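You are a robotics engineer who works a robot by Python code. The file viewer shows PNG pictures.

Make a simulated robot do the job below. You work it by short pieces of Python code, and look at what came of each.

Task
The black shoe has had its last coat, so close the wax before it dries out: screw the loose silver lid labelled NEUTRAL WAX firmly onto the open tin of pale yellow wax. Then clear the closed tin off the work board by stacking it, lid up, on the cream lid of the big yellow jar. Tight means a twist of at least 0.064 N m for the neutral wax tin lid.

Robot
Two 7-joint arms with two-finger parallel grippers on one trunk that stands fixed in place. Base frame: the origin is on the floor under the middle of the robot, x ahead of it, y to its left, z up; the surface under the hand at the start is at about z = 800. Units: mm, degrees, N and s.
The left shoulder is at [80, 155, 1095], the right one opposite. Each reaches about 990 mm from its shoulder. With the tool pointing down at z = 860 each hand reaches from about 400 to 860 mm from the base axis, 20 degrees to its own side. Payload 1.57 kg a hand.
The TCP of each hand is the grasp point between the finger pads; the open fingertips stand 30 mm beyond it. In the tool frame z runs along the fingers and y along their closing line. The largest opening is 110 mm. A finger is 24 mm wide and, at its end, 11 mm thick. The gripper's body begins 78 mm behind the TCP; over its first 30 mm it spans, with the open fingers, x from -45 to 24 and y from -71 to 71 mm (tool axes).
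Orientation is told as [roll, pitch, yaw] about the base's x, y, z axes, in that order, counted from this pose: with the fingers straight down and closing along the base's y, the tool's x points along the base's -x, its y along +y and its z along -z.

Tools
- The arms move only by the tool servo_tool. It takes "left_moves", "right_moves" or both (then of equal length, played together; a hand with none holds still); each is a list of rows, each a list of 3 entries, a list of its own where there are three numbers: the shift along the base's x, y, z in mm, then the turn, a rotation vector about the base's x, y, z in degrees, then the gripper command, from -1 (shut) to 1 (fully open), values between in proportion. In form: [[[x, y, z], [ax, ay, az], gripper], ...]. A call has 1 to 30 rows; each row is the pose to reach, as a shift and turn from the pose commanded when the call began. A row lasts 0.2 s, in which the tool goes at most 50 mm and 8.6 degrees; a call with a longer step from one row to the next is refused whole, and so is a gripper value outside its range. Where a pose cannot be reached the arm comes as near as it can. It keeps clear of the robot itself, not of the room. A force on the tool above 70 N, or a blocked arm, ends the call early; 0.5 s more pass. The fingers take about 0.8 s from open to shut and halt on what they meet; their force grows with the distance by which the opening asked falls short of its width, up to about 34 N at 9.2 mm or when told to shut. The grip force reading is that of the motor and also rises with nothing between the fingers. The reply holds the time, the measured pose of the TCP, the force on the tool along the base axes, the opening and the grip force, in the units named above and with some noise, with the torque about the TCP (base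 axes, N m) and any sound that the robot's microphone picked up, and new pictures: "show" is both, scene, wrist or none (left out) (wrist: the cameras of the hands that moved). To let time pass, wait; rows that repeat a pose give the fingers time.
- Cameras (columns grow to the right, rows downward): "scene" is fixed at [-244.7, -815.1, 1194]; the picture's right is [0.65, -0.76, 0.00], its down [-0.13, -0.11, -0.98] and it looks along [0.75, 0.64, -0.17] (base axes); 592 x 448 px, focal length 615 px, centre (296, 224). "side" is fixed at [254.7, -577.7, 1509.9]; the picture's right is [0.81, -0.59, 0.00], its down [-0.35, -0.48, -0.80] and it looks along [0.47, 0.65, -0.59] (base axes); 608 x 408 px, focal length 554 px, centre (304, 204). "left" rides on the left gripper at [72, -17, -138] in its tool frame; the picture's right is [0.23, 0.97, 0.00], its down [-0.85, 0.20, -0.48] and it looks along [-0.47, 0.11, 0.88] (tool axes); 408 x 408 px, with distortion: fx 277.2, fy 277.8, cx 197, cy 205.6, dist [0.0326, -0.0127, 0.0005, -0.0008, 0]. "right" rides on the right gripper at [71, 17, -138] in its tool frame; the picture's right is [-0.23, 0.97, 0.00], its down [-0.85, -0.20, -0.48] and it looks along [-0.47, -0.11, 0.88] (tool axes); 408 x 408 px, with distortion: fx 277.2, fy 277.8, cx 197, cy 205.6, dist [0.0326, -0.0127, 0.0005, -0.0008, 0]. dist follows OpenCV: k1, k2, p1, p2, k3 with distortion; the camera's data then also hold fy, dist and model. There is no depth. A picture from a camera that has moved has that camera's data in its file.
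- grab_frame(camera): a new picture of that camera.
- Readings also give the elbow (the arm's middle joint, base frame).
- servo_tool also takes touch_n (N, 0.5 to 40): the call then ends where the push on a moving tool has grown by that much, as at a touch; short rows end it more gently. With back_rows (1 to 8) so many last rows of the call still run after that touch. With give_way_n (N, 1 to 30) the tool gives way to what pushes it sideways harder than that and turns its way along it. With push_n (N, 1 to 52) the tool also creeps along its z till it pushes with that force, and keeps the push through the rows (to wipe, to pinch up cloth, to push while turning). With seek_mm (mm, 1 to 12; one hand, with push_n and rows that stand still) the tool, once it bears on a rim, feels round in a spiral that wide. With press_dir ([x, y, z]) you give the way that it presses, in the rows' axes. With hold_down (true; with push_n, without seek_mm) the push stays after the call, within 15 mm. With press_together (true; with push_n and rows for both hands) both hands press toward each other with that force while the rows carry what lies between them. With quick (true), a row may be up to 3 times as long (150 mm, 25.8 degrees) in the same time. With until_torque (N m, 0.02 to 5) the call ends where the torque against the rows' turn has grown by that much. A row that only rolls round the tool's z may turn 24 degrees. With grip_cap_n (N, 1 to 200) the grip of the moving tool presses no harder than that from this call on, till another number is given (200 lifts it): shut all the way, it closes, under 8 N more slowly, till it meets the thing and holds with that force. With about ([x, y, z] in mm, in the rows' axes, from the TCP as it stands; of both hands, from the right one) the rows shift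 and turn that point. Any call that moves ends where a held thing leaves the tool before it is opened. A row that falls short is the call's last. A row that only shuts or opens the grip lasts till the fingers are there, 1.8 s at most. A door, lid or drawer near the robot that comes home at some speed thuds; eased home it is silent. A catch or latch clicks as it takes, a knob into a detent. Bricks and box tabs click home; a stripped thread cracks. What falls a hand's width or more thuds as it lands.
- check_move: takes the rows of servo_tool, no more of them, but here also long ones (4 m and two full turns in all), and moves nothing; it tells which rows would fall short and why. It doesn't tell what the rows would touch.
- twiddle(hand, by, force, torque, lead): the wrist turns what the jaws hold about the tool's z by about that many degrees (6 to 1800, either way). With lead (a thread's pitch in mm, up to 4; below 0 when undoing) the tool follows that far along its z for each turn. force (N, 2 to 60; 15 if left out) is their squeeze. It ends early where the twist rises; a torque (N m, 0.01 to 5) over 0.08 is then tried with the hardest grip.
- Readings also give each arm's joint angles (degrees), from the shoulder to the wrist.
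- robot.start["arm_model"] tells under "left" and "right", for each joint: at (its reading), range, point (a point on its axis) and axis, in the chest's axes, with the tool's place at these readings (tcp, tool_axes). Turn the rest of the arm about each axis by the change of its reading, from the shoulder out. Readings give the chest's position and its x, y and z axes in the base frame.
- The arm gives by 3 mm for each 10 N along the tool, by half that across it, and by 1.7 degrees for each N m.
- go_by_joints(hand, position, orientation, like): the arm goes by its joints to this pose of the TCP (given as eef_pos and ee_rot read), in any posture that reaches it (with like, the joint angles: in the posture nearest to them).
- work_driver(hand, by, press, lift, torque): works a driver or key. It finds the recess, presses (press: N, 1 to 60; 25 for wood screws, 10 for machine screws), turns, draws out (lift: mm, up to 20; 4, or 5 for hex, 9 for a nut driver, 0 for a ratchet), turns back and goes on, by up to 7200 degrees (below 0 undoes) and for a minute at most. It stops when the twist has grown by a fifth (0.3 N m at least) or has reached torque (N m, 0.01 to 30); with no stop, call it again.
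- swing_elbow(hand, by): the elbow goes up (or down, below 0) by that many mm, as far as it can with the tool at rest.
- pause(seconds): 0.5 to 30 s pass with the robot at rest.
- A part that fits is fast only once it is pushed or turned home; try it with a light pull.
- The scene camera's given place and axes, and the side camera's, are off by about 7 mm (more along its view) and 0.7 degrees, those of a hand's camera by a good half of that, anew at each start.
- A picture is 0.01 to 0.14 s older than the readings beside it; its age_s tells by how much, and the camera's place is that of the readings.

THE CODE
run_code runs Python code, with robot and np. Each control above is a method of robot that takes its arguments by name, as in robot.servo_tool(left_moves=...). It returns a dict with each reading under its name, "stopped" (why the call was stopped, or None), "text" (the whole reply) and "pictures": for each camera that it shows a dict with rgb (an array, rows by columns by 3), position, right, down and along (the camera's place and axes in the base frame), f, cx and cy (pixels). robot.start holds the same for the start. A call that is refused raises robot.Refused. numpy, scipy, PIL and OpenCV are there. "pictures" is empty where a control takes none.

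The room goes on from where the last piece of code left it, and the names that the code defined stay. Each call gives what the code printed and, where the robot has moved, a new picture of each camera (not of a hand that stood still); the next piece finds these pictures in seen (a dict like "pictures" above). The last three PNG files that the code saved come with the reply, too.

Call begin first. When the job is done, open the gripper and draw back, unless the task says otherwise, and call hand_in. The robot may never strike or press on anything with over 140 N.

Request:
begin()

```text
The code runs in /workdir/runs/start0.
t: 0.0
left_eef_pos: [568.0, 137.9, 1032.2]
left_ee_rot: [0.0, 0.1, 0.1]
left_force: [0.4, 0.1, -0.1]
left_ft_torque: [0.0, 0.02, 0.02]
left_gripper_width: 109.9
left_grip_force: 0.0
left_joint angles: [-5.7, 21.8, -0.3, 104.1, -11.0, 55.3, 11.7]
left_elbow: [260.3, 191.2, 1442.1]
right_eef_pos: [658.6, -258.3, 1119.4]
right_ee_rot: [0.0, 0.1, -0.1]
right_force: [0.4, 0.4, -0.1]
right_ft_torque: [0.0, 0.0, 0.02]
right_gripper_width: 110.0
right_grip_force: 0.1
right_joint angles: [5.4, 30.1, -0.7, 72.3, -8.9, 76.7, -4.0]
right_elbow: [307.8, -231.8, 1408.7]
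chest position: [84.5, -1.5, 1093.5]
chest axes: [[1.0, -0.0002, -0.0035], [0.0002, 1.0, 0.0003], [0.0035, -0.0003, 1.0]]
at 0 s; pictures: scene, right, left, side
```

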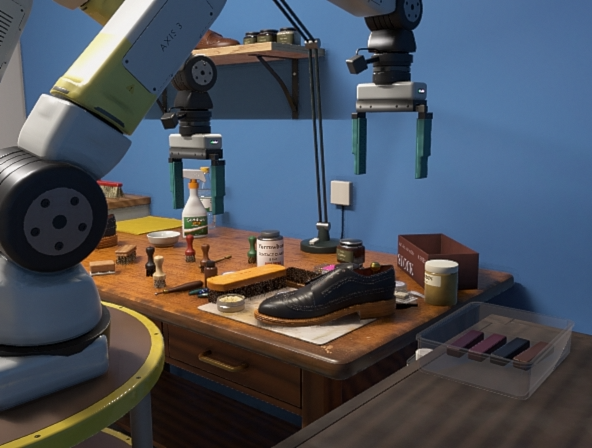

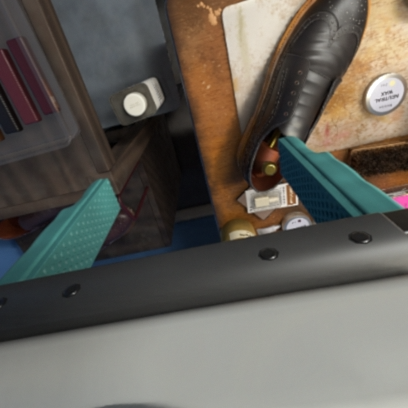

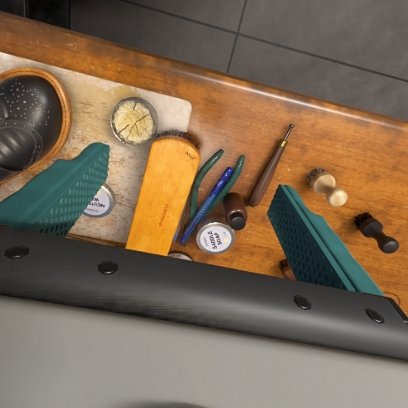

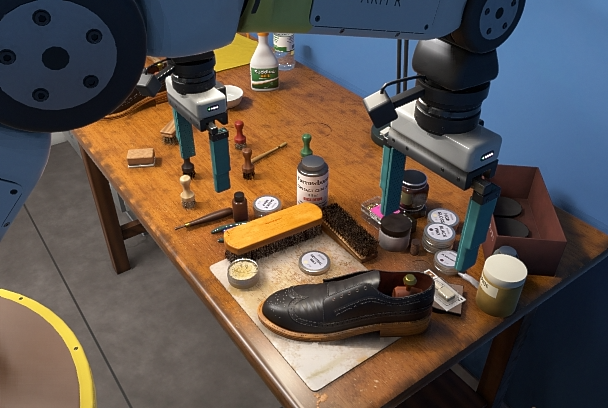

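```python
import numpy as np, cv2
from PIL import Image
from scipy.spatial.transform import Rotation as R
S=robot.start
print(S.keys())
for k,v in S['pictures'].items():
    print(k,{a:(b if a!='rgb' else b.shape) for a,b in v.items()})
print(S['arm_model'])
def up(p,name,box=None,s=3):
    im=Image.fromarray(p['rgb'])
    if box: im=im.crop(box)
    im=im.resize((int(im.width*s),int(im.height*s)),Image.LANCZOS); im.save(name)
up(S['pictures']['side'],'a.png',(190,140,570,400),3.5)
up(S['pictures']['scene'],'b.png',(160,200,500,380),4)
up(S['pictures']['left'],'c.png',(0,40,300,300),4)
```

```text
dict_keys(['stopped', 'text', 't', 'left_eef_pos', 'left_ee_rot', 'left_force', 'left_ft_torque', 'left_gripper_width', 'left_grip_force', 'left_joint angles', 'left_elbow', 'right_eef_pos', 'right_ee_rot', 'right_force', 'right_ft_torque', 'right_gripper_width', 'right_grip_force', 'right_joint angles', 'right_elbow', 'chest position', 'chest axes', 'pictures', 'arm_model'])
scene {'position': array([-244.7, -815.1, 1194. ]), 'right': array([ 0.6522, -0.758 ,  0.    ]), 'down': array([-0.1312, -0.1129, -0.9849]), 'along': array([ 0.7466,  0.6424, -0.173 ]), 'f': 615.4, 'cx': 296.0, 'cy': 224.0, 'age_s': 0.105, 'rgb': (448, 592, 3)}
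right {'position': array([ 586.8, -241.7, 1259.9]), 'right': array([0.229 , 0.9734, 0.0011]), 'down': array([ 0.8554, -0.2018,  0.4769]), 'along': array([ 0.4645, -0.1083, -0.8789]), 'f': 277.2, 'cx': 197.0, 'cy': 205.6, 'fy': 277.8, 'dist': array([ 0.0326, -0.0127,  0.0005, -0.0008,  0.    ]), 'model': 'radial', 'age_s': 0.098, 'rgb': (408, 408, 3)}
left {'position': array([ 496.2,  119.7, 1172.3]), 'right': array([-0.2272,  0.9739, -0.0012]), 'down': array([0.8559, 0.2004, 0.4768]), 'along': array([ 0.4645,  0.1073, -0.879 ]), 'f': 277.2, 'cx': 197.0, 'cy': 205.6, 'fy': 277.8, 'dist': array([ 0.0326, -0.0127,  0.0005, -0.0008,  0.    ]), 'model': 'radial', 'age_s': 0.125, 'rgb': (408, 408, 3)}
side {'position': array([ 254.7, -577.7, 1509.9]), 'right': array([ 0.8098, -0.5867,  0.    ]), 'down': array([-0.3487, -0.4813, -0.8042]), 'along': array([ 0.4718,  0.6513, -0.5943]), 'f': 554.3, 'cx': 304.0, 'cy': 204.0, 'age_s': 0.104, 'rgb': (408, 608, 3)}
{'left': {'at': [-5.66, 21.8, -0.32, 104.14, -11.0, 55.28, 11.71], 'range': [[-129.0, 129.0], [-84.0, 118.0], [-147.0, 147.0], [2.0, 147.0], [-164.0, 164.0], [-115.0, 115.0], [-172.0, 172.0]], 'point': [[-3.3, 131.3, -147.7], [-3.8, 155.3, 0.4], [39.3, 168.5, 109.0], [175.5, 193.6, 349.2], [287.9, 177.9, 317.5], [479.0, 138.3, 184.0], [479.4, 138.3, 114.0]], 'axis': [[-0.0034, 0.1596, 0.9872], [0.0991, 0.9824, -0.1584], [-0.3663, -0.112, -0.9237], [0.094, 0.9832, -0.1565], [-0.8082, 0.1672, 0.5647], [0.2032, 0.9791, 0.0009], [-0.0059, 0.0003, 1.0]], 'slides': [False, False, False, False, False, False, False], 'tcp': [480.5, 138.3, -59.0], 'tool_axes': [[-1.0, 0.0003, -0.0059], [0.0003, 1.0, -0.0003], [0.0059, -0.0003, -1.0]]}, 'right': {'at': [5.39, 30.07, -0.74, 72.31, -8.94, 76.68, -3.95], 'range': [[-129.0, 129.0], [-84.0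, 118.0], [-147.0, 147.0], [2.0, 147.0], [-164.0, 164.0], [-115.0, 115.0], [-172.0, 172.0]], 'point': [[-3.3, -130.9, -147.7], [-3.8, -154.7, 0.4], [54.5, -176.4, 100.3], [223.9, -227.4, 313.8], [340.2, -241.7, 325.8], [570.1, -257.9, 272.7], [570.5, -257.8, 202.7]], 'axis': [[0.0034, 0.1591, -0.9873], [0.0934, 0.9829, 0.1587], [0.4959, -0.1841, 0.8486], [0.1044, 0.9828, 0.1522], [0.972, -0.0685, -0.2248], [0.0704, 0.9975, 0.0007], [0.0058, 0.0003, -1.0]], 'slides': [False, False, False, False, False, False, False], 'tcp': [571.5, -257.8, 29.7], 'tool_axes': [[-1.0, 0.0015, -0.0058], [0.0015, 1.0, 0.0003], [0.0058, 0.0003, -1.0]]}}
at 0 s; pictures: a.png, b.png, c.png
```

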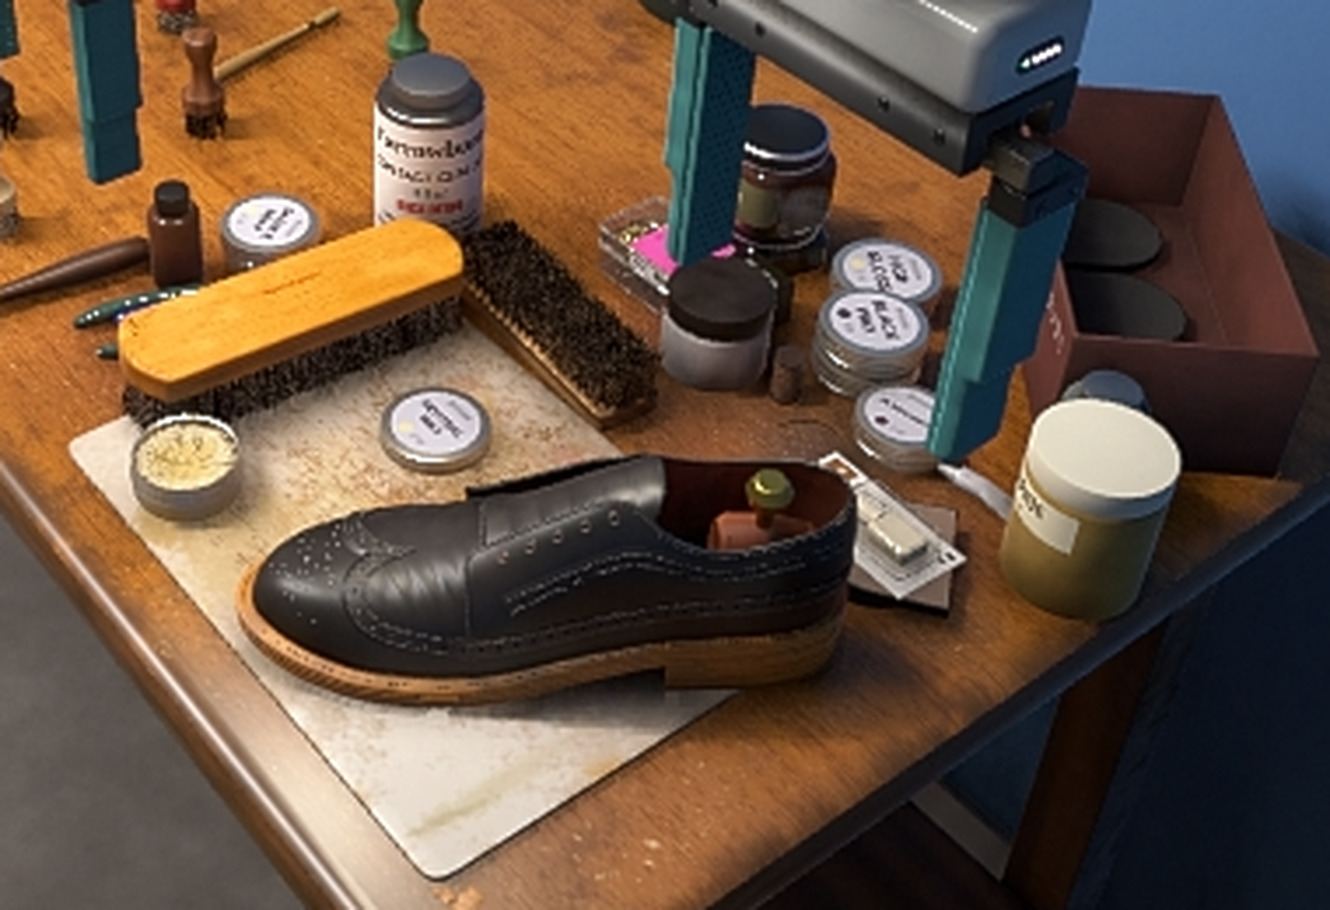

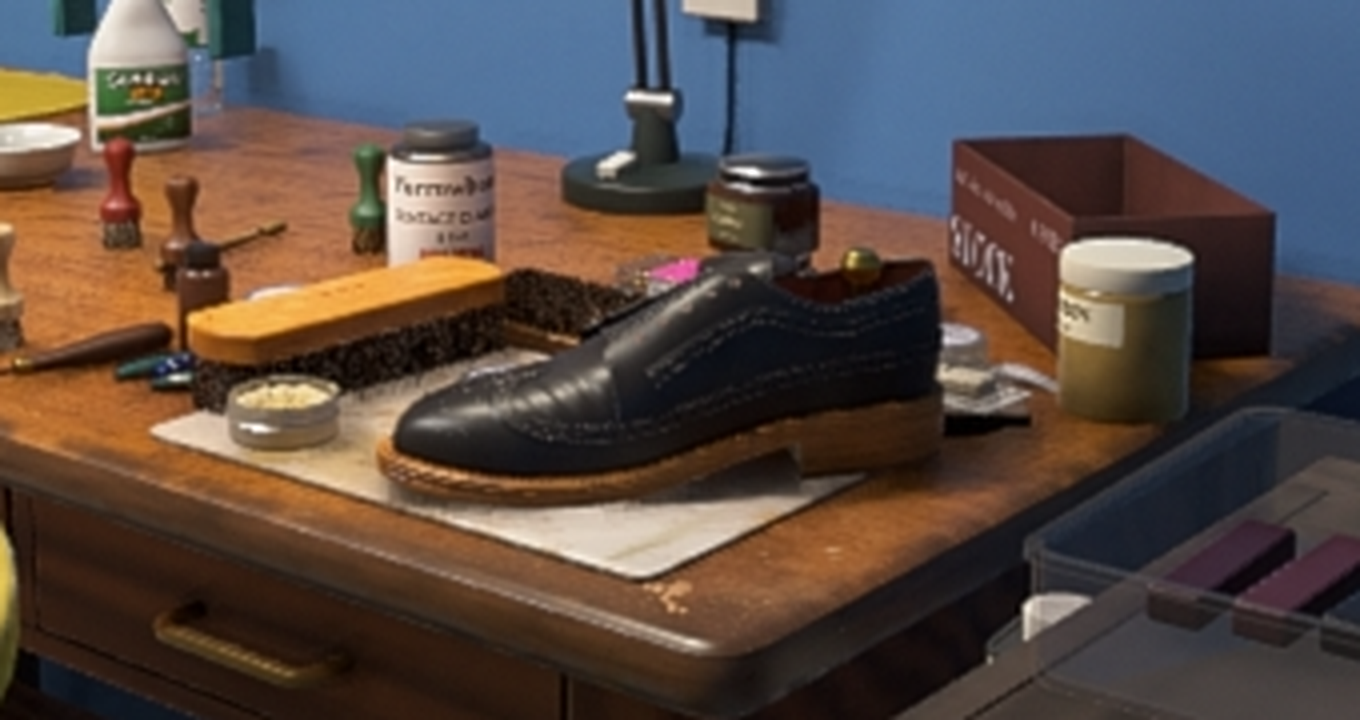

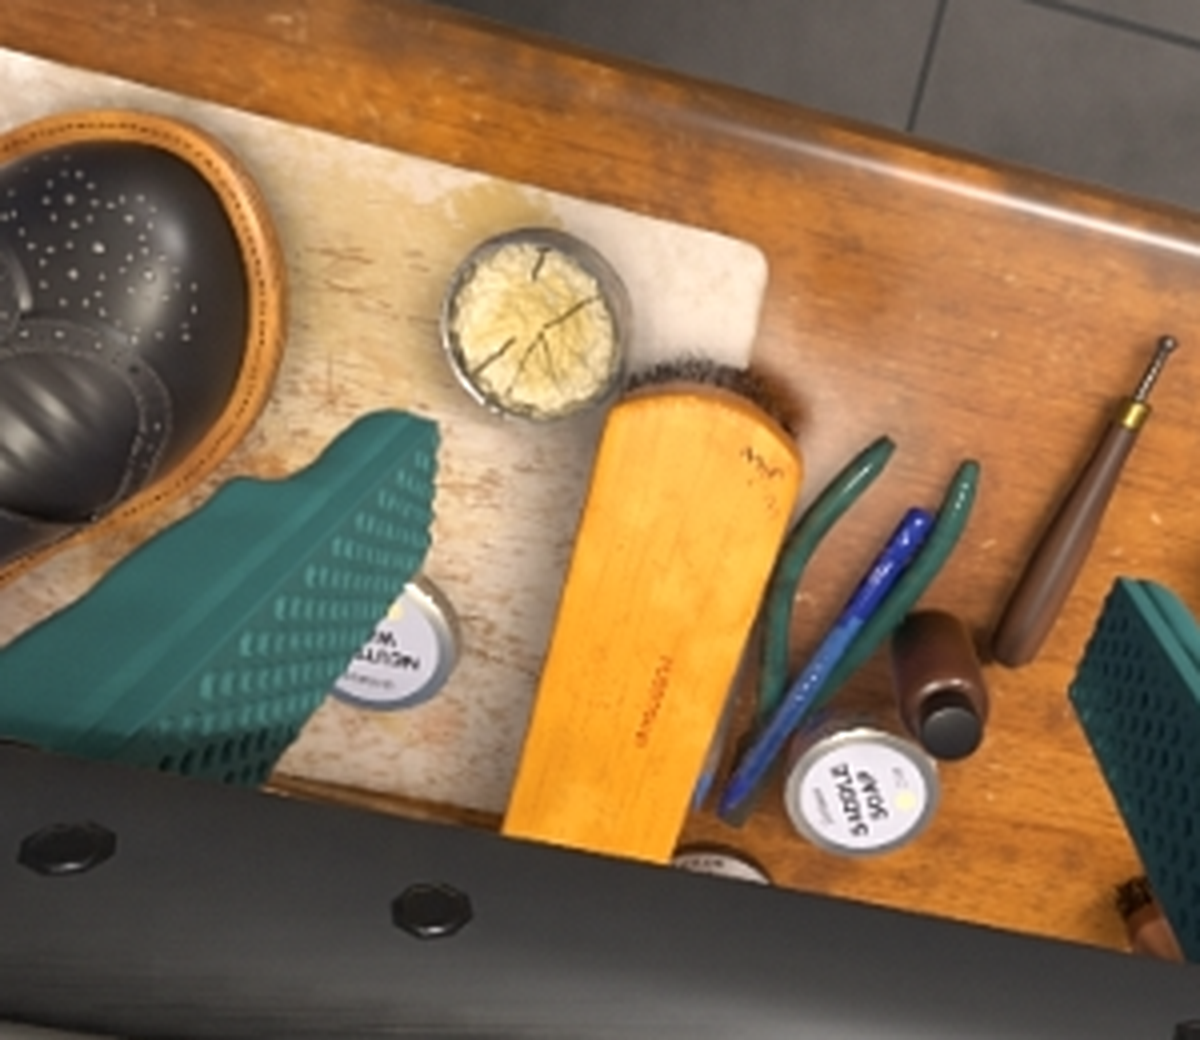

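```python
def ray(p,u,v):
    if 'dist' in p:
        K=np.array([[p['f'],0,p['cx']],[0,p['fy'],p['cy']],[0,0,1]])
        x,y=cv2.undistortPoints(np.array([[[u,v]]],float),K,np.array(p['dist']))[0,0]
    else:
        x,y=(u-p['cx'])/p['f'],(v-p['cy'])/p['f']
    d=x*np.array(p['right'])+y*np.array(p['down'])+np.array(p['along'])
    return np.array(p['position'],float),d/np.linalg.norm(d)
def onz(p,u,v,z):
    o,d=ray(p,u,v); return o+d*(z-o[2])/d[2]
def tri(*a):
    A=np.zeros((3,3));b=np.zeros(3);rs=[]
    for p,u,v in a:
        o,d=ray(p,u,v);M=np.eye(3)-np.outer(d,d);A+=M;b+=M@o;rs.append((o,M))
    X=np.linalg.solve(A,b)
    return X.round(1),[round(np.linalg.norm(M@(X-o)),1) for o,M in rs]
def proj(p,X):
    X=np.atleast_2d(X)-np.array(p['position'])
    c=np.stack([X@np.array(p['right']),X@np.array(p['down']),X@np.array(p['along'])],1)
    if 'dist' in p:
        K=np.array([[p['f'],0,p['cx']],[0,p['fy'],p['cy']],[0,0,1]])
        return cv2.projectPoints(c,np.zeros(3),np.zeros(3),K,np.array(p['dist']))[0][:,0]
    return np.stack([p['cx']+p['f']*c[:,0]/c[:,2],p['cy']+p['f']*c[:,1]/c[:,2]],1)
P=S['pictures']
sd=lambda x,y:(P['side'],190+x/3.5,140+y/3.5)
sc=lambda x,y:(P['scene'],160+x/4,200+y/4)
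lf=lambda x,y:(P['left'],x/4,40+y/4)
print('tin',tri(sd(186,453),sc(283,392),lf(533,328)))
print('lid',tri(sd(436,424),(P['right'],386,94),lf(385,640)))
print('jar',tri(sd(1104,447),sc(1127,252)))
print('brush end',tri(sd(170,385),sc(250,340),lf(610,405)))
print('brush end2',tri(sd(122,325),sc(190,318),lf(800,460)))
print('board corner',tri(sd(70,442),sc(150,432),lf(762,250)))
for r in [(P['left'],110,123),(P['left'],158,122)]:
    print(onz(*r,820))
```

```text
tin (array([582.9,  64.7, 834.6]), [np.float64(5.9), np.float64(6.0), np.float64(3.2)])
lid (array([706.2,  19.2, 821.9]), [np.float64(5.8), np.float64(5.3), np.float64(2.3)])
jar (array([ 908.6, -229.6,  890.2]), [np.float64(2.9), np.float64(2.9)])
brush end (array([592. ,  93.9, 855. ]), [np.float64(6.0), np.float64(8.8), np.float64(4.8)])
brush end2 (array([596.9, 149.9, 854.7]), [np.float64(5.3), np.float64(6.0), np.float64(3.5)])
board corner (array([549.2, 127.9, 810. ]), [np.float64(7.4), np.float64(7.2), np.float64(4.6)])
[593.72651028  31.34387576 820.        ]
[578.79795344  88.91418249 820.        ]
at 0 s; pictures: none, as the robot has not moved
```

```python
R0=np.diag([-1.,1,-1])
last=dict(S)
def rot(rpy): return R.from_euler('xyz',rpy,degrees=True)
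def upd(r):
    for k,v in r.items(): last[k]=v
    return r
def pose(h): return np.array(last[h+'_eef_pos'],float), rot(last[h+'_ee_rot'])
grip={'left':1.0,'right':1.0}
def g_of(w): return float(np.clip(w/55.-1,-1,1))
def rows_to(h,pos=None,rpy=None,g=None,step=35,astep=7,n=None,hold=1):
    p,r=pose(h)
    d=np.zeros(3) if pos is None else np.array(pos,float)-p
    if rpy is None: rv=np.zeros(3)
    else:
        rt=rpy if isinstance(rpy,R) else rot(rpy)
        rv=(rt*r.inv()).as_rotvec(degrees=True)
    if g is not None: grip[h]=g
    if n is None: n=max(1,int(np.ceil(max(np.linalg.norm(d)/step,np.linalg.norm(rv)/astep))))
    rows=[[(d*i/n).tolist(),(rv*i/n).tolist(),grip[h]] for i in range(1,n+1)]
    return rows+[rows[-1]]*hold
def st(h,r=None):
    r=r or last
    print(h,'pos',r[h+'_eef_pos'],'rot',r[h+'_ee_rot'],'F',r[h+'_force'],'T',r[h+'_ft_torque'],'w',r[h+'_gripper_width'],'gf',r[h+'_grip_force'],'q',r[h+'_joint angles'],'stop',r.get('stopped'))
def mv(h,pos=None,rpy=None,g=None,step=35,astep=7,n=None,hold=1,**kw):
    r=upd(robot.servo_tool(**{h+'_moves':rows_to(h,pos,rpy,g,step,astep,n,hold)},**kw)); st(h,r); return r
def grab(c):
    r=robot.grab_frame(camera=c); return r['pictures'][c]
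r=mv('left',[600,60,980],[0,0,0],hold=3)
print(r['text'])
L1=grab('left'); up(L1,'a.png',None,3)
```

```text
left pos [598.4, 59.7, 980.0] rot [0.0, 0.1, 0.1] F [0.7, 0.1, 0.4] T [0.0, 0.0, 0.0] w 109.9 gf 0.1 q [-12.1, 31.7, 0.4, 99.3, -11.8, 51.4, 20.0] stop None
t: 2.1
left_eef_pos: [598.4, 59.7, 980.0]
left_ee_rot: [0.0, 0.1, 0.1]
left_force: [0.7, 0.1, 0.4]
left_mean force: [-0.11, -0.04, 0.13]
left_ft_torque: [0.0, 0.0, 0.0]
left_gripper_width: 109.9
left_grip_force: 0.1
left_joint angles: [-12.1, 31.7, 0.4, 99.3, -11.8, 51.4, 20.0]
left_elbow: [311.6, 155.5, 1411.7]
right_eef_pos: [658.7, -257.8, 1119.5]
right_ee_rot: [0.1, 0.1, -0.1]
right_force: [0.6, -0.7, 0.1]
right_mean force: [0.13, -0.04, 0.02]
right_ft_torque: [0.0, 0.0, 0.02]
right_gripper_width: 110.0
right_grip_force: 0.1
right_joint angles: [5.3, 30.1, -0.7, 72.3, -8.9, 76.8, -3.9]
right_elbow: [307.8, -231.8, 1408.7]
left joints allow a turn about the tool's z of: [230.0, -210.0]
chest position: [84.7, -1.7, 1093.5]
chest axes: [[1.0, 0.0, -0.0036], [0.0, 1.0, 0.0004], [0.0036, -0.0004, 1.0]]
at 2 s; pictures: scene, left, side, a.png
```

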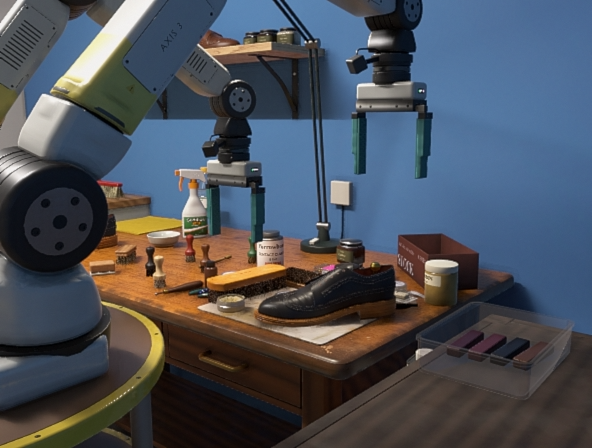

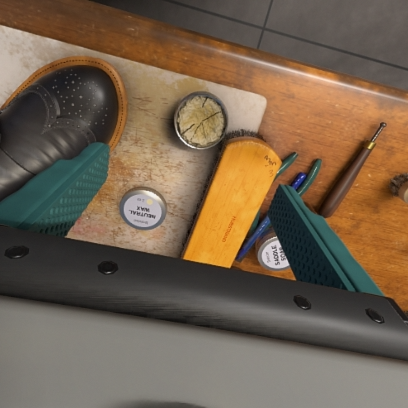

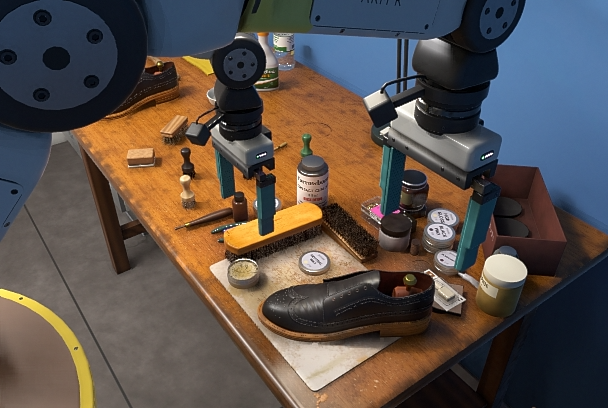

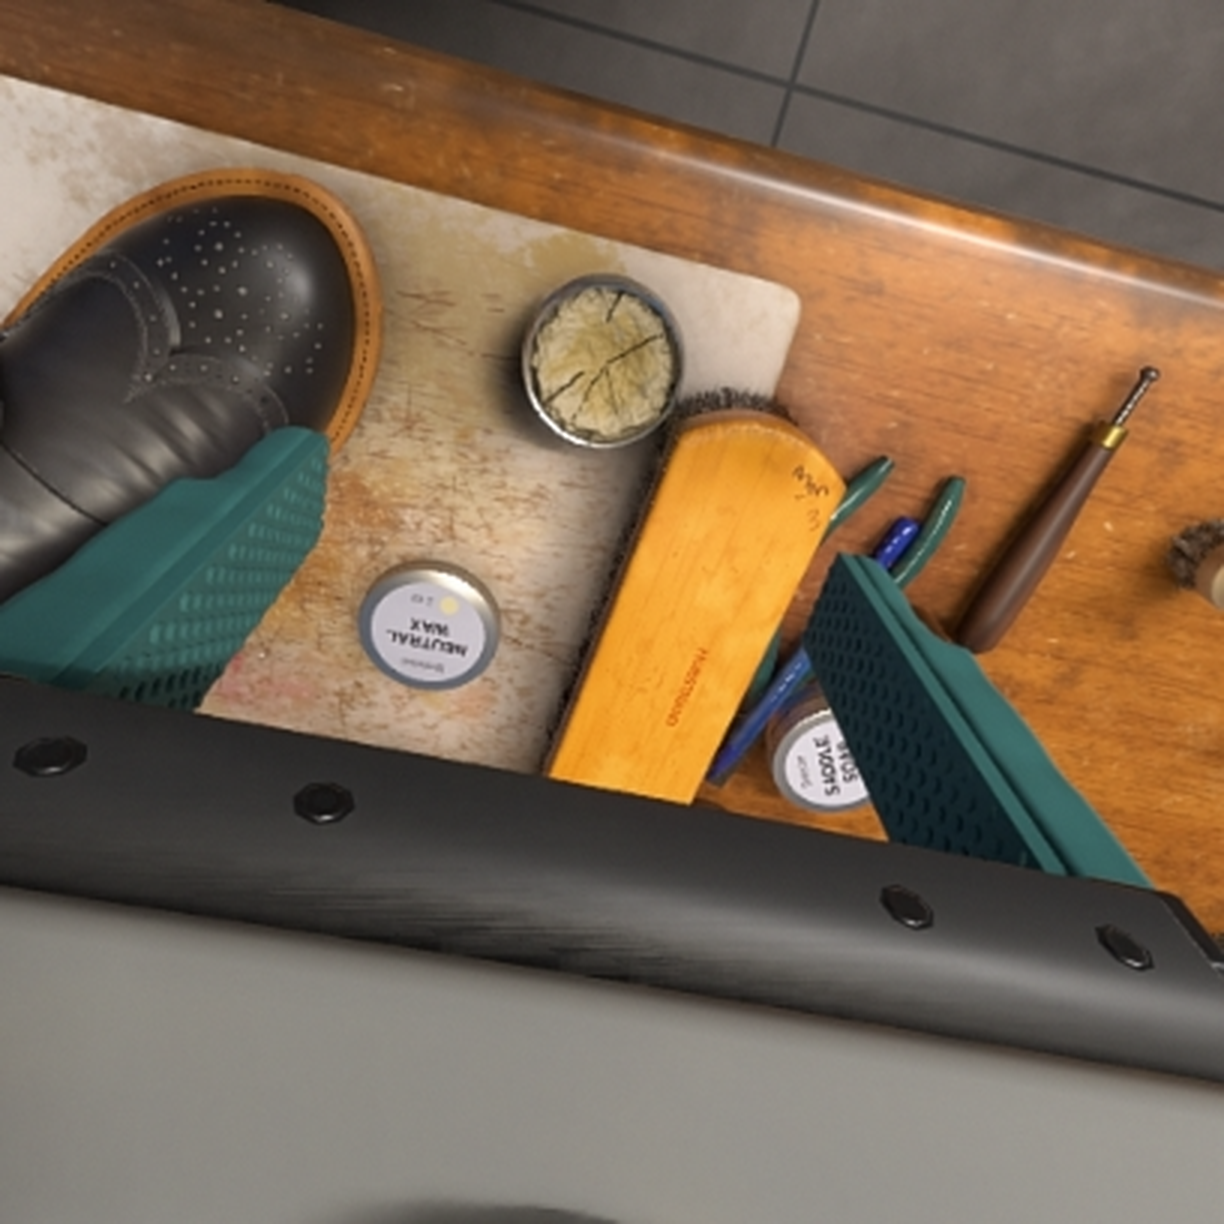

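```python
views=[]
def snap(h):
    r=robot.grab_frame(camera=h); p=dict(r['pictures'][h]); 
    for k in r:
        if k.endswith('eef_pos') or k.endswith('ee_rot'): last[k]=r[k]
    p['tcp']=np.array(last[h+'_eef_pos'],float); p['rpy']=np.array(last[h+'_ee_rot'],float); p['hand']=h
    views.append(p); return p
snap('left')
for pos,yaw in [([590,55,930],0),([590,55,930],60),([590,55,930],120),([590,55,930],-10),([590,55,930],-70),([590,55,930],-130)]:
    mv('left',pos,[0,0,yaw],hold=3,astep=8); snap('left')
def sheet(ims,name,cols=3,s=1.0):
    h,w=ims[0].shape[:2]; rows=(len(ims)+cols-1)//cols
    o=np.zeros((rows*h,cols*w,3),np.uint8)
    for i,im in enumerate(ims): o[i//cols*h:(i//cols+1)*h,i%cols*w:(i%cols+1)*w]=im
    Image.fromarray(o).resize((int(o.shape[1]*s),int(o.shape[0]*s)),Image.LANCZOS).save(name)
sheet([v['rgb'][:300] for v in views[1:]],'a.png',3,1.3)
```

```text
left pos [590.7, 56.9, 931.6] rot [0.0, 0.1, 0.1] F [-0.2, -1.2, 0.4] T [0.01, -0.02, -0.04] w 109.9 gf 0.1 q [-12.6, 35.2, -0.3, 103.1, -12.7, 44.3, 21.5] stop None
left pos [591.6, 53.1, 928.5] rot [0.1, -0.4, 59.5] F [0.2, 0.0, -0.1] T [-0.04, -0.01, -0.01] w 109.9 gf 0.2 q [-24.4, 36.6, -16.0, 102.9, 0.1, 43.2, 70.9] stop None
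left pos [587.9, 55.7, 930.4] rot [-0.2, 0.0, 120.3] F [0.1, 0.3, 0.0] T [-0.02, -0.01, 0.0] w 109.9 gf 0.0 q [-35.6, 39.0, -31.8, 103.5, 14.7, 44.2, 119.1] stop None
left pos [589.6, 55.6, 929.1] rot [0.2, 0.1, -10.2] F [0.6, 0.5, -0.1] T [0.01, -0.01, 0.02] w 109.9 gf 0.0 q [-11.6, 35.5, 1.1, 102.8, -14.0, 44.6, 12.6] stop None
left pos [589.8, 57.0, 930.9] rot [0.0, 0.0, -69.8] F [-0.1, 0.3, 0.4] T [0.02, 0.01, 0.04] w 109.9 gf 0.0 q [0.6, 36.4, 17.5, 103.0, -26.7, 47.1, -36.8] stop None
left pos [589.9, 53.5, 929.7] rot [-0.2, -0.1, -130.0] F [0.3, -0.5, -0.3] T [0.0, 0.0, -0.02] w 109.9 gf 0.1 q [10.0, 39.4, 31.1, 102.8, -37.1, 51.2, -88.4] stop None
at 17 s; pictures: scene, left, side, a.png
```

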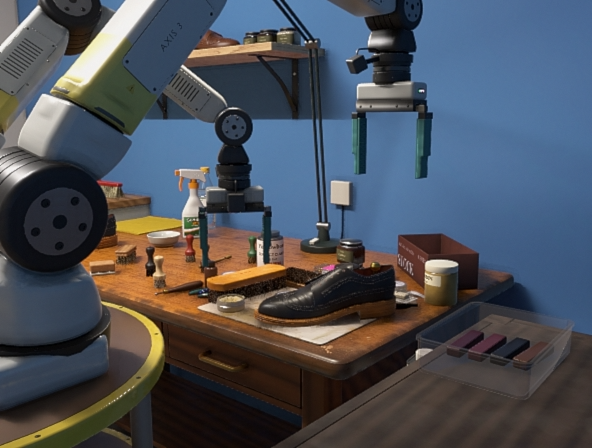

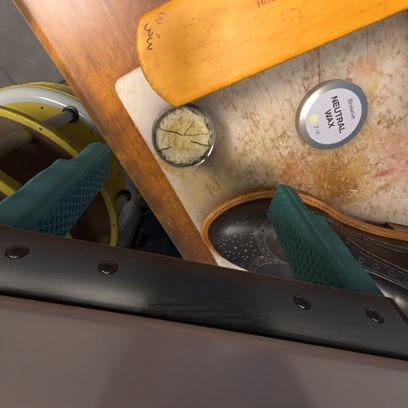

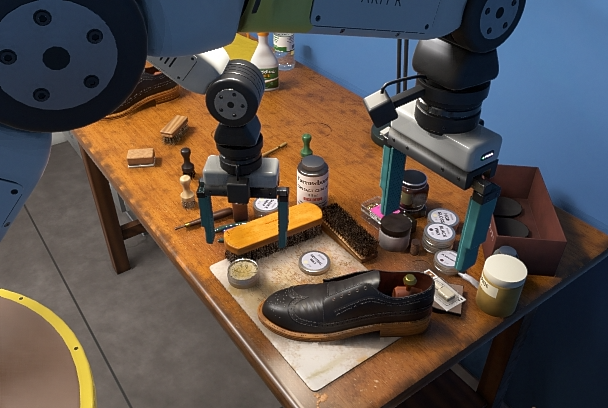

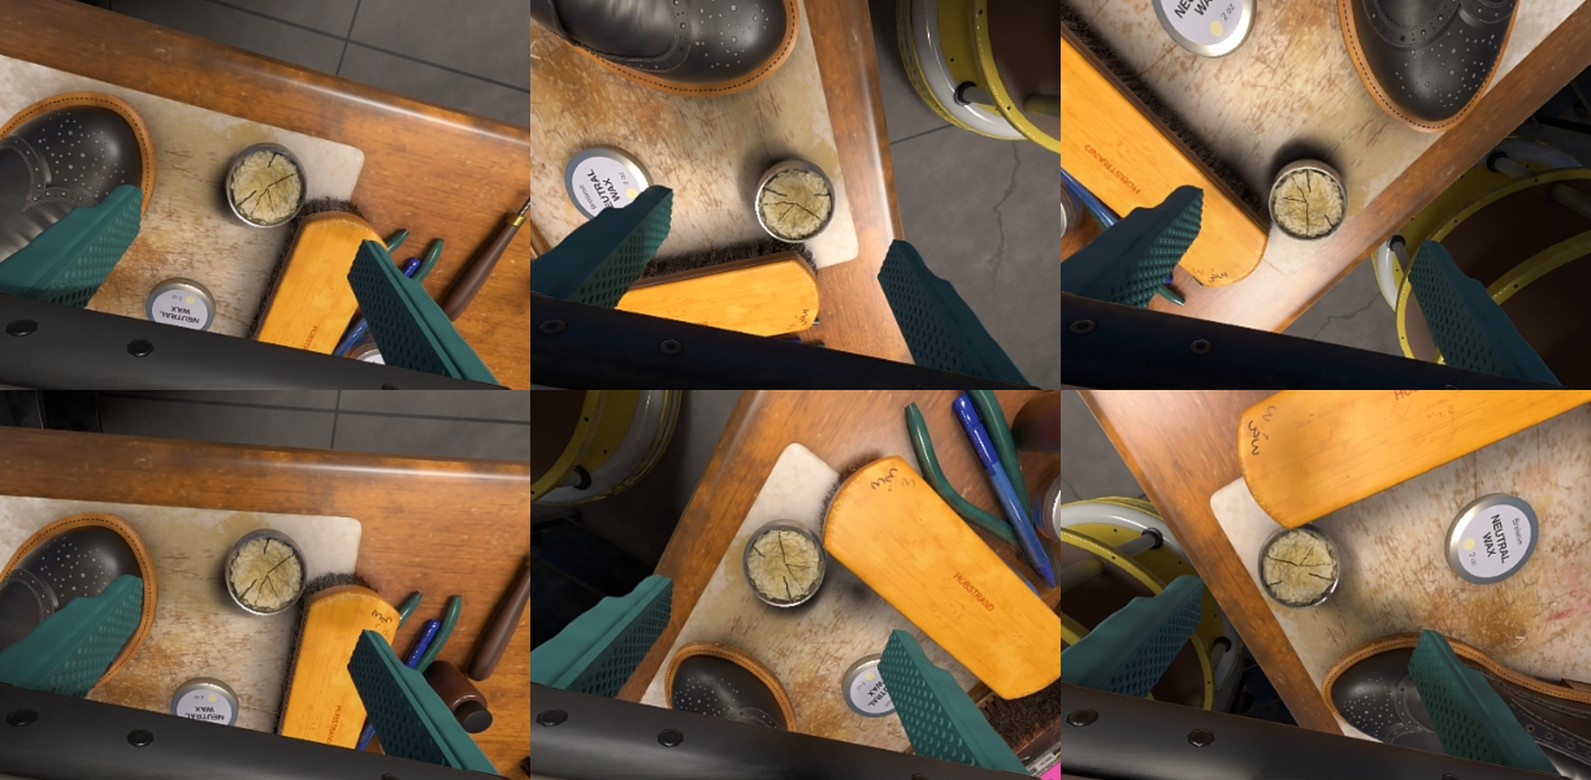

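```python
from scipy.optimize import least_squares
sift=cv2.SIFT_create(contrastThreshold=0.015)
def handmask(h='left'):
    m=np.zeros((408,408),np.uint8)
    poly=np.array([[0,0],[408,0],[408,290],[375,285],[325,215],[285,178],[262,190],[262,225],[285,272],[75,235],[112,180],[114,138],[88,138],[55,155],[0,192]])
    cv2.fillPoly(m,[poly],255); return m
def feats(p,m):
    g=cv2.cvtColor(p['rgb'],cv2.COLOR_RGB2GRAY); g=cv2.resize(g,None,fx=2,fy=2,interpolation=cv2.INTER_CUBIC)
    k,d=sift.detectAndCompute(g,cv2.resize(m,None,fx=2,fy=2))
    return (np.array([x.pt for x in k])+0.5)/2-0.5,d
def cam_axes(p): return np.stack([p['right'],p['down'],p['along']],1)
def undist(p,uv):
    K=np.array([[p['f'],0,p['cx']],[0,p['fy'],p['cy']],[0,0,1]])
    x=cv2.undistortPoints(np.array(uv,float).reshape(-1,1,2),K,np.array(p['dist']))[:,0]
    d=np.c_[x,np.ones(len(x))]; return d/np.linalg.norm(d,axis=1)[:,None]
def match(vs,m):
    F=[feats(p,m) for p in vs]; M=[]
    bf=cv2.BFMatcher()
    for i in range(len(vs)):
        for j in range(i+1,len(vs)):
            ms=[a for a,b in bf.knnMatch(F[i][1],F[j][1],k=2) if a.distance<0.75*b.distance]
            if len(ms)<5: continue
            a=undist(vs[i],F[i][0][[x.queryIdx for x in ms]]); b=undist(vs[j],F[j][0][[x.trainIdx for x in ms]])
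            M.append((i,j,a,b))
    return M
def cor(p,x,e=None):
    A=cam_axes(p); o=np.array(p['position'])+A@x[:3]; A=A@R.from_rotvec(x[3:6],degrees=True).as_matrix()
    if e is not None: o=o+e[:3]; A=R.from_rotvec(e[3:6],degrees=True).as_matrix()@A
    return o,A
def pair(o1,d1,o2,d2):
    n=np.cross(d1,d2); nn=np.linalg.norm(n,axis=1)+1e-9; w=o2-o1
    t1=np.einsum('ij,ij->i',np.cross(w,d2),n)/nn**2; t2=np.einsum('ij,ij->i',np.cross(w,d1),n)/nn**2
    return (n@w)/nn,(o1+d1*t1[:,None]+o2+d2*t2[:,None])/2,nn
def calib(vs,M):
    M2=[]
    for i,j,a,b in M:
        o1,A1=cor(vs[i],np.zeros(6));o2,A2=cor(vs[j],np.zeros(6))
        if np.linalg.norm(o1-o2)<30: continue
        e,X,nn=pair(o1,a@A1.T,o2,b@A2.T); k=(abs(e)<12)&(X[:,2]>770)&(X[:,2]<930)
        if k.sum()>3: M2.append((i,j,a[k],b[k]))
    def res(x,out=False):
        rs=[];Xs=[]
        for i,j,a,b in M2:
            o1,A1=cor(vs[i],x,x[6+6*i:12+6*i]);o2,A2=cor(vs[j],x,x[6+6*j:12+6*j])
            e,X,nn=pair(o1,a@A1.T,o2,b@A2.T); rs.append(e/0.4); Xs.append(X)
        if out: return np.concatenate(rs)*0.4,np.concatenate(Xs)
        pr=np.r_[x[:3]/3,x[3:6]/0.4,(x[6:].reshape(-1,6)/[.4,.4,.4,.08,.08,.08]).ravel()]
        r=np.concatenate(rs); r=np.sign(r)*np.sqrt(np.log1p(r**2))
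        return np.r_[r,pr]
    s=least_squares(res,np.zeros(6+6*len(vs)))
    e,X=res(s.x,True)
    print('n',len(e),'med',np.median(abs(e)),'x',s.x[:6].round(2),'sd',np.sqrt(np.diag(np.linalg.inv(s.jac.T@s.jac)))[:6].round(2))
    return s.x,e,X
M=match(views,handmask())
print([(i,j,len(a)) for i,j,a,b in M])
xl,e,X=calib(views,M)
print(xl[6:].reshape(-1,6).round(2))
k=abs(e)<0.6
print(np.histogram(X[k,2],bins=np.arange(790,870,2)))
```

```text
[(0, 1, 732), (0, 2, 280), (0, 3, 271), (0, 4, 696), (0, 5, 327), (0, 6, 218), (1, 2, 271), (1, 3, 256), (1, 4, 766), (1, 5, 331), (1, 6, 203), (2, 3, 306), (2, 4, 267), (2, 5, 176), (2, 6, 239), (3, 4, 249), (3, 5, 262), (3, 6, 280), (4, 5, 333), (4, 6, 220), (5, 6, 324)]
n 5571 med 0.10859018744092655 x [ 2.16  3.47  1.99  0.07  0.08 -0.04] sd [0.5  1.54 2.65 0.05 0.19 0.34]
[[-0.15 -0.44 -3.02 -0.05  0.1   0.02]
 [-0.78 -0.15  1.45 -0.06  0.02  0.02]
 [-0.19  0.74 -0.57 -0.    0.05  0.09]
 [ 0.14  0.1   0.5   0.03 -0.01 -0.01]
 [ 0.68 -0.13  0.39  0.07 -0.02 -0.12]
 [-0.15 -0.    0.77 -0.1  -0.08  0.03]
 [ 0.46 -0.12  0.49  0.03  0.01 -0.03]]
(array([   0,    0,    0,    0,    0,    0,    2,    1,    2,    9,   14,
         29,  104,  443,  202, 2515,  465,   32,   17,   12,   58,   50,
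        151,  356,  469,   98,   11,    4,    4,    2,    1,    4,    1,
          7,   10,   11,   22,  107,   36]), array([790, 792, 794, 796, 798, 800, 802, 804, 806, 808, 810, 812, 814,
       816, 818, 820, 822, 824, 826, 828, 830, 832, 834, 836, 838, 840,
       842, 844, 846, 848, 850, 852, 854, 856, 858, 860, 862, 864, 866,
       868]))
at 17 s; pictures: none, as the robot has not moved
```

```python
for pos,yaw in [([690,20,965],-130),([690,20,965],-60),([690,20,965],0),([620,-20,965],0),([540,80,950],0),([640,110,1000],30)]:
    mv('left',pos,[0,0,yaw],hold=3,astep=8); snap('left')
sheet([v['rgb'][:300] for v in views[7:]],'a.png',3,1.3)
for v in views:
    A=rot(v['rpy']).as_matrix()@R0
    print((A.T@(v['position']-v['tcp'])).round(1),(A.T@v['along']).round(4),v['age_s'])
```

```text
left pos [691.5, 17.6, 962.1] rot [0.2, 0.0, -130.4] F [-0.5, -0.2, -0.1] T [-0.01, 0.03, 0.04] w 109.9 gf 0.1 q [3.5, 50.1, 31.2, 75.8, -35.7, 66.1, -95.1] stop None
left pos [690.2, 20.8, 968.3] rot [-0.2, 0.3, -59.5] F [0.1, 0.5, 0.2] T [-0.02, 0.0, 0.02] w 109.9 gf 0.0 q [-4.8, 46.7, 15.7, 75.8, -22.8, 63.2, -32.4] stop None
left pos [688.7, 20.4, 964.7] rot [0.0, 0.1, -0.4] F [0.5, -0.1, 0.8] T [-0.01, 0.02, -0.03] w 109.9 gf 0.0 q [-12.9, 45.9, 1.8, 76.3, -11.8, 60.5, 19.9] stop None
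left pos [619.7, -18.5, 965.4] rot [0.4, -0.3, 0.1] F [-0.3, 0.7, 0.4] T [0.01, 0.0, -0.01] w 109.9 gf 0.1 q [-17.4, 39.0, 3.3, 91.1, -13.9, 53.6, 28.7] stop None
left pos [540.3, 77.2, 948.2] rot [-0.2, -0.1, 0.1] F [-0.2, 0.2, -0.3] T [-0.01, 0.02, 0.01] w 109.9 gf 0.0 q [-9.8, 27.4, 1.9, 113.4, -14.6, 41.7, 22.6] stop None
left pos [638.5, 111.0, 1001.8] rot [0.1, -0.1, 30.1] F [-0.8, 0.3, -0.3] T [0.02, 0.01, 0.0] w 109.9 gf 0.1 q [-10.3, 33.6, -4.9, 90.4, -7.7, 57.1, 40.5] stop None
[  71.1  -15.1 -140.5] [-0.4668  0.1081  0.8778] 0.098
[  71.3  -17.6 -137.8] [-0.4657  0.1089  0.8783] 0.111
[  71.4  -16.5 -140.6] [-0.4645  0.1097  0.8788] 0.117
[  72.1  -17.1 -140.3] [-0.4656  0.1105  0.878 ] 0.123
[  70.6  -16.6 -140.3] [-0.4639  0.1078  0.8793] 0.101
[  69.4  -16.4 -138.7] [-0.4645  0.1077  0.8791] 0.108
[  70.4  -16.2 -139.3] [-0.4664  0.1102  0.8777] 0.114
[  70.8  -16.8 -140.1] [-0.4653  0.1083  0.8785] 0.118
[  71.9  -17.8 -139.6] [-0.4674  0.109   0.8773] 0.125
[  70.3  -16.4 -138.8] [-0.4659  0.1078  0.8782] 0.098
[  71.2  -17.3 -139.7] [-0.4649  0.108   0.8787] 0.101
[  71.4  -16.7 -140.7] [-0.465   0.1091  0.8785] 0.122
[  71.1  -15.9 -139. ] [-0.4639  0.1069  0.8794] 0.109
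at 27 s; pictures: scene, left, side, a.png
```

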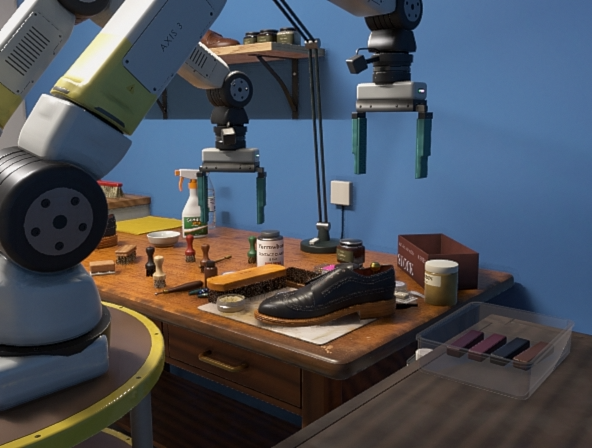

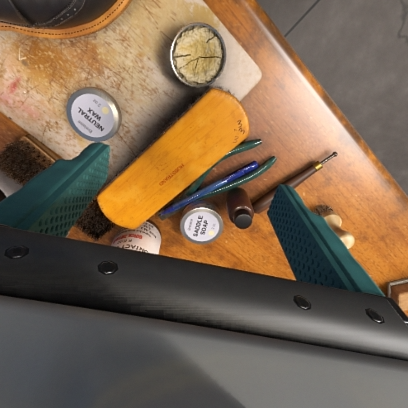

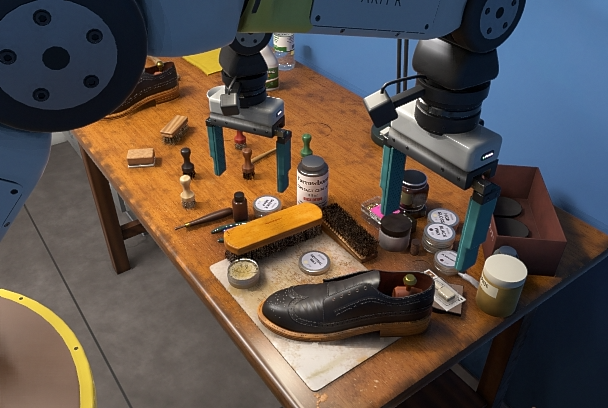

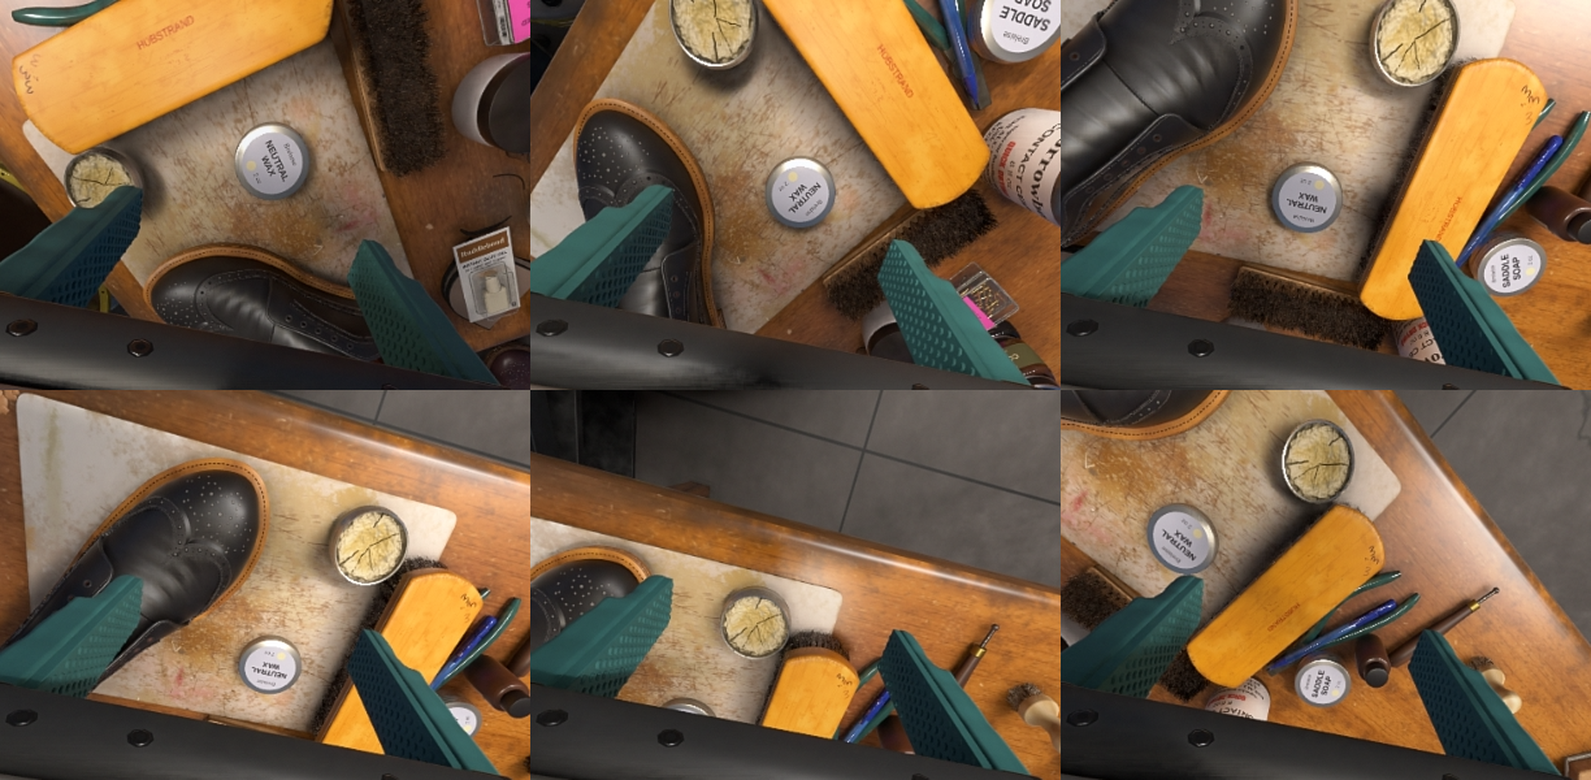

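```python
M=match(views,handmask())
rng=np.random.default_rng(0)
Ms=[]
for i,j,a,b in M:
    k=rng.permutation(len(a))[:60]; Ms.append((i,j,a[k],b[k]))
xl,e,X=calib(views,Ms)
print(xl[6:].reshape(-1,6).round(2))
k=abs(e)<0.6
h,b=np.histogram(X[k,2],bins=np.arange(790,870,1)); print([(int(y),int(x)) for x,y in zip(h,b) if x>10])
```

```text
n 4073 med 0.11454798707492075 x [ 2.11 -0.41  0.21  0.07  0.17 -0.22] sd [0.25 1.45 2.63 0.05 0.07 0.12]
[[ 0.13 -0.29 -0.68 -0.03  0.06 -0.  ]
 [-0.68 -0.23  1.05 -0.06  0.03 -0.01]
 [-0.26  0.5  -0.89  0.01  0.06  0.06]
 [-0.09  0.09  0.2   0.03  0.01 -0.03]
 [ 0.63 -0.34 -0.02  0.09 -0.04 -0.14]
 [-0.14 -0.19  0.37 -0.11 -0.07  0.02]
 [ 0.24 -0.32  0.12 -0.02  0.01 -0.04]
 [ 0.19  0.12  0.26  0.04 -0.02  0.02]
 [-0.17  0.49 -0.37  0.06  0.04  0.04]
 [-0.64 -0.37  0.88  0.    0.02  0.11]
 [ 0.32  0.58 -0.4   0.08 -0.04 -0.07]
 [-0.12  0.22 -0.5  -0.14  0.03  0.05]
 [ 0.59 -0.25 -0.03 -0.01 -0.05  0.01]]
[(799, 17), (800, 73), (801, 144), (802, 35), (803, 40), (804, 106), (805, 1219), (806, 1222), (807, 115), (808, 21), (815, 17), (816, 69), (817, 11), (819, 15), (820, 55), (821, 74), (822, 100), (823, 111), (824, 113), (825, 79), (826, 22), (851, 16), (852, 91), (853, 33)]
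at 27 s; pictures: none, as the robot has not moved
```

```python
XC={'left':xl[:6].copy(),'right':np.zeros(6)}
def fixp(p,x=None,e=None):
    if x is None: x=XC[p['hand']]
    o,A=cor(p,x,e); q=dict(p); q['position']=o;q['right'],q['down'],q['along']=A[:,0],A[:,1],A[:,2]; return q
V=[fixp(v,xl[:6],xl[6+6*i:12+6*i]) for i,v in enumerate(views)]
def ortho(p,c,z,half=45,s=5,grid=10,circ=()):
    n=int(2*half*s); u=(np.arange(n)+0.5)/s-half
    # up = +x, left = +y
    Xg=c[0]-u[:,None]+0*u[None,:]; Yg=c[1]-u[None,:]+0*u[:,None]
    pts=np.stack([Xg.ravel(),Yg.ravel(),np.full(n*n,z)],1)
    uv=proj(p,pts).reshape(n,n,2).astype(np.float32)
    im=cv2.remap(p['rgb'],uv[...,0],uv[...,1],cv2.INTER_CUBIC)
    im=np.ascontiguousarray(im)
    if grid:
        for x in np.arange(np.ceil((c[0]-half)/grid)*grid,c[0]+half,grid):
            for y in np.arange(np.ceil((c[1]-half)/grid)*grid,c[1]+half,grid):
                cv2.circle(im,(int((c[1]-y+half)*s),int((c[0]-x+half)*s)),1,(0,255,255),-1)
    for (x,y,r) in circ:
        cv2.circle(im,(int(((c[1]-y+half)*s-0.5)*16),int(((c[0]-x+half)*s-0.5)*16)),int(r*s*16),(255,0,0),1,cv2.LINE_AA,4)
    return im
sheet([ortho(V[i],(580,60),826,40,5) for i in (1,2,3,5,6,9)],'a.png',3,1.2)
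sheet([ortho(V[i],(700,20),816.5,40,5) for i in (6,7,8,9,10,12)],'b.png',3,1.2)
sheet([ortho(V[i],(650,20),806,150,2,grid=50) for i in (12,10,9,7)],'c.png',2,1)
```

```text
at 27 s; pictures: a.png, b.png, c.png
```

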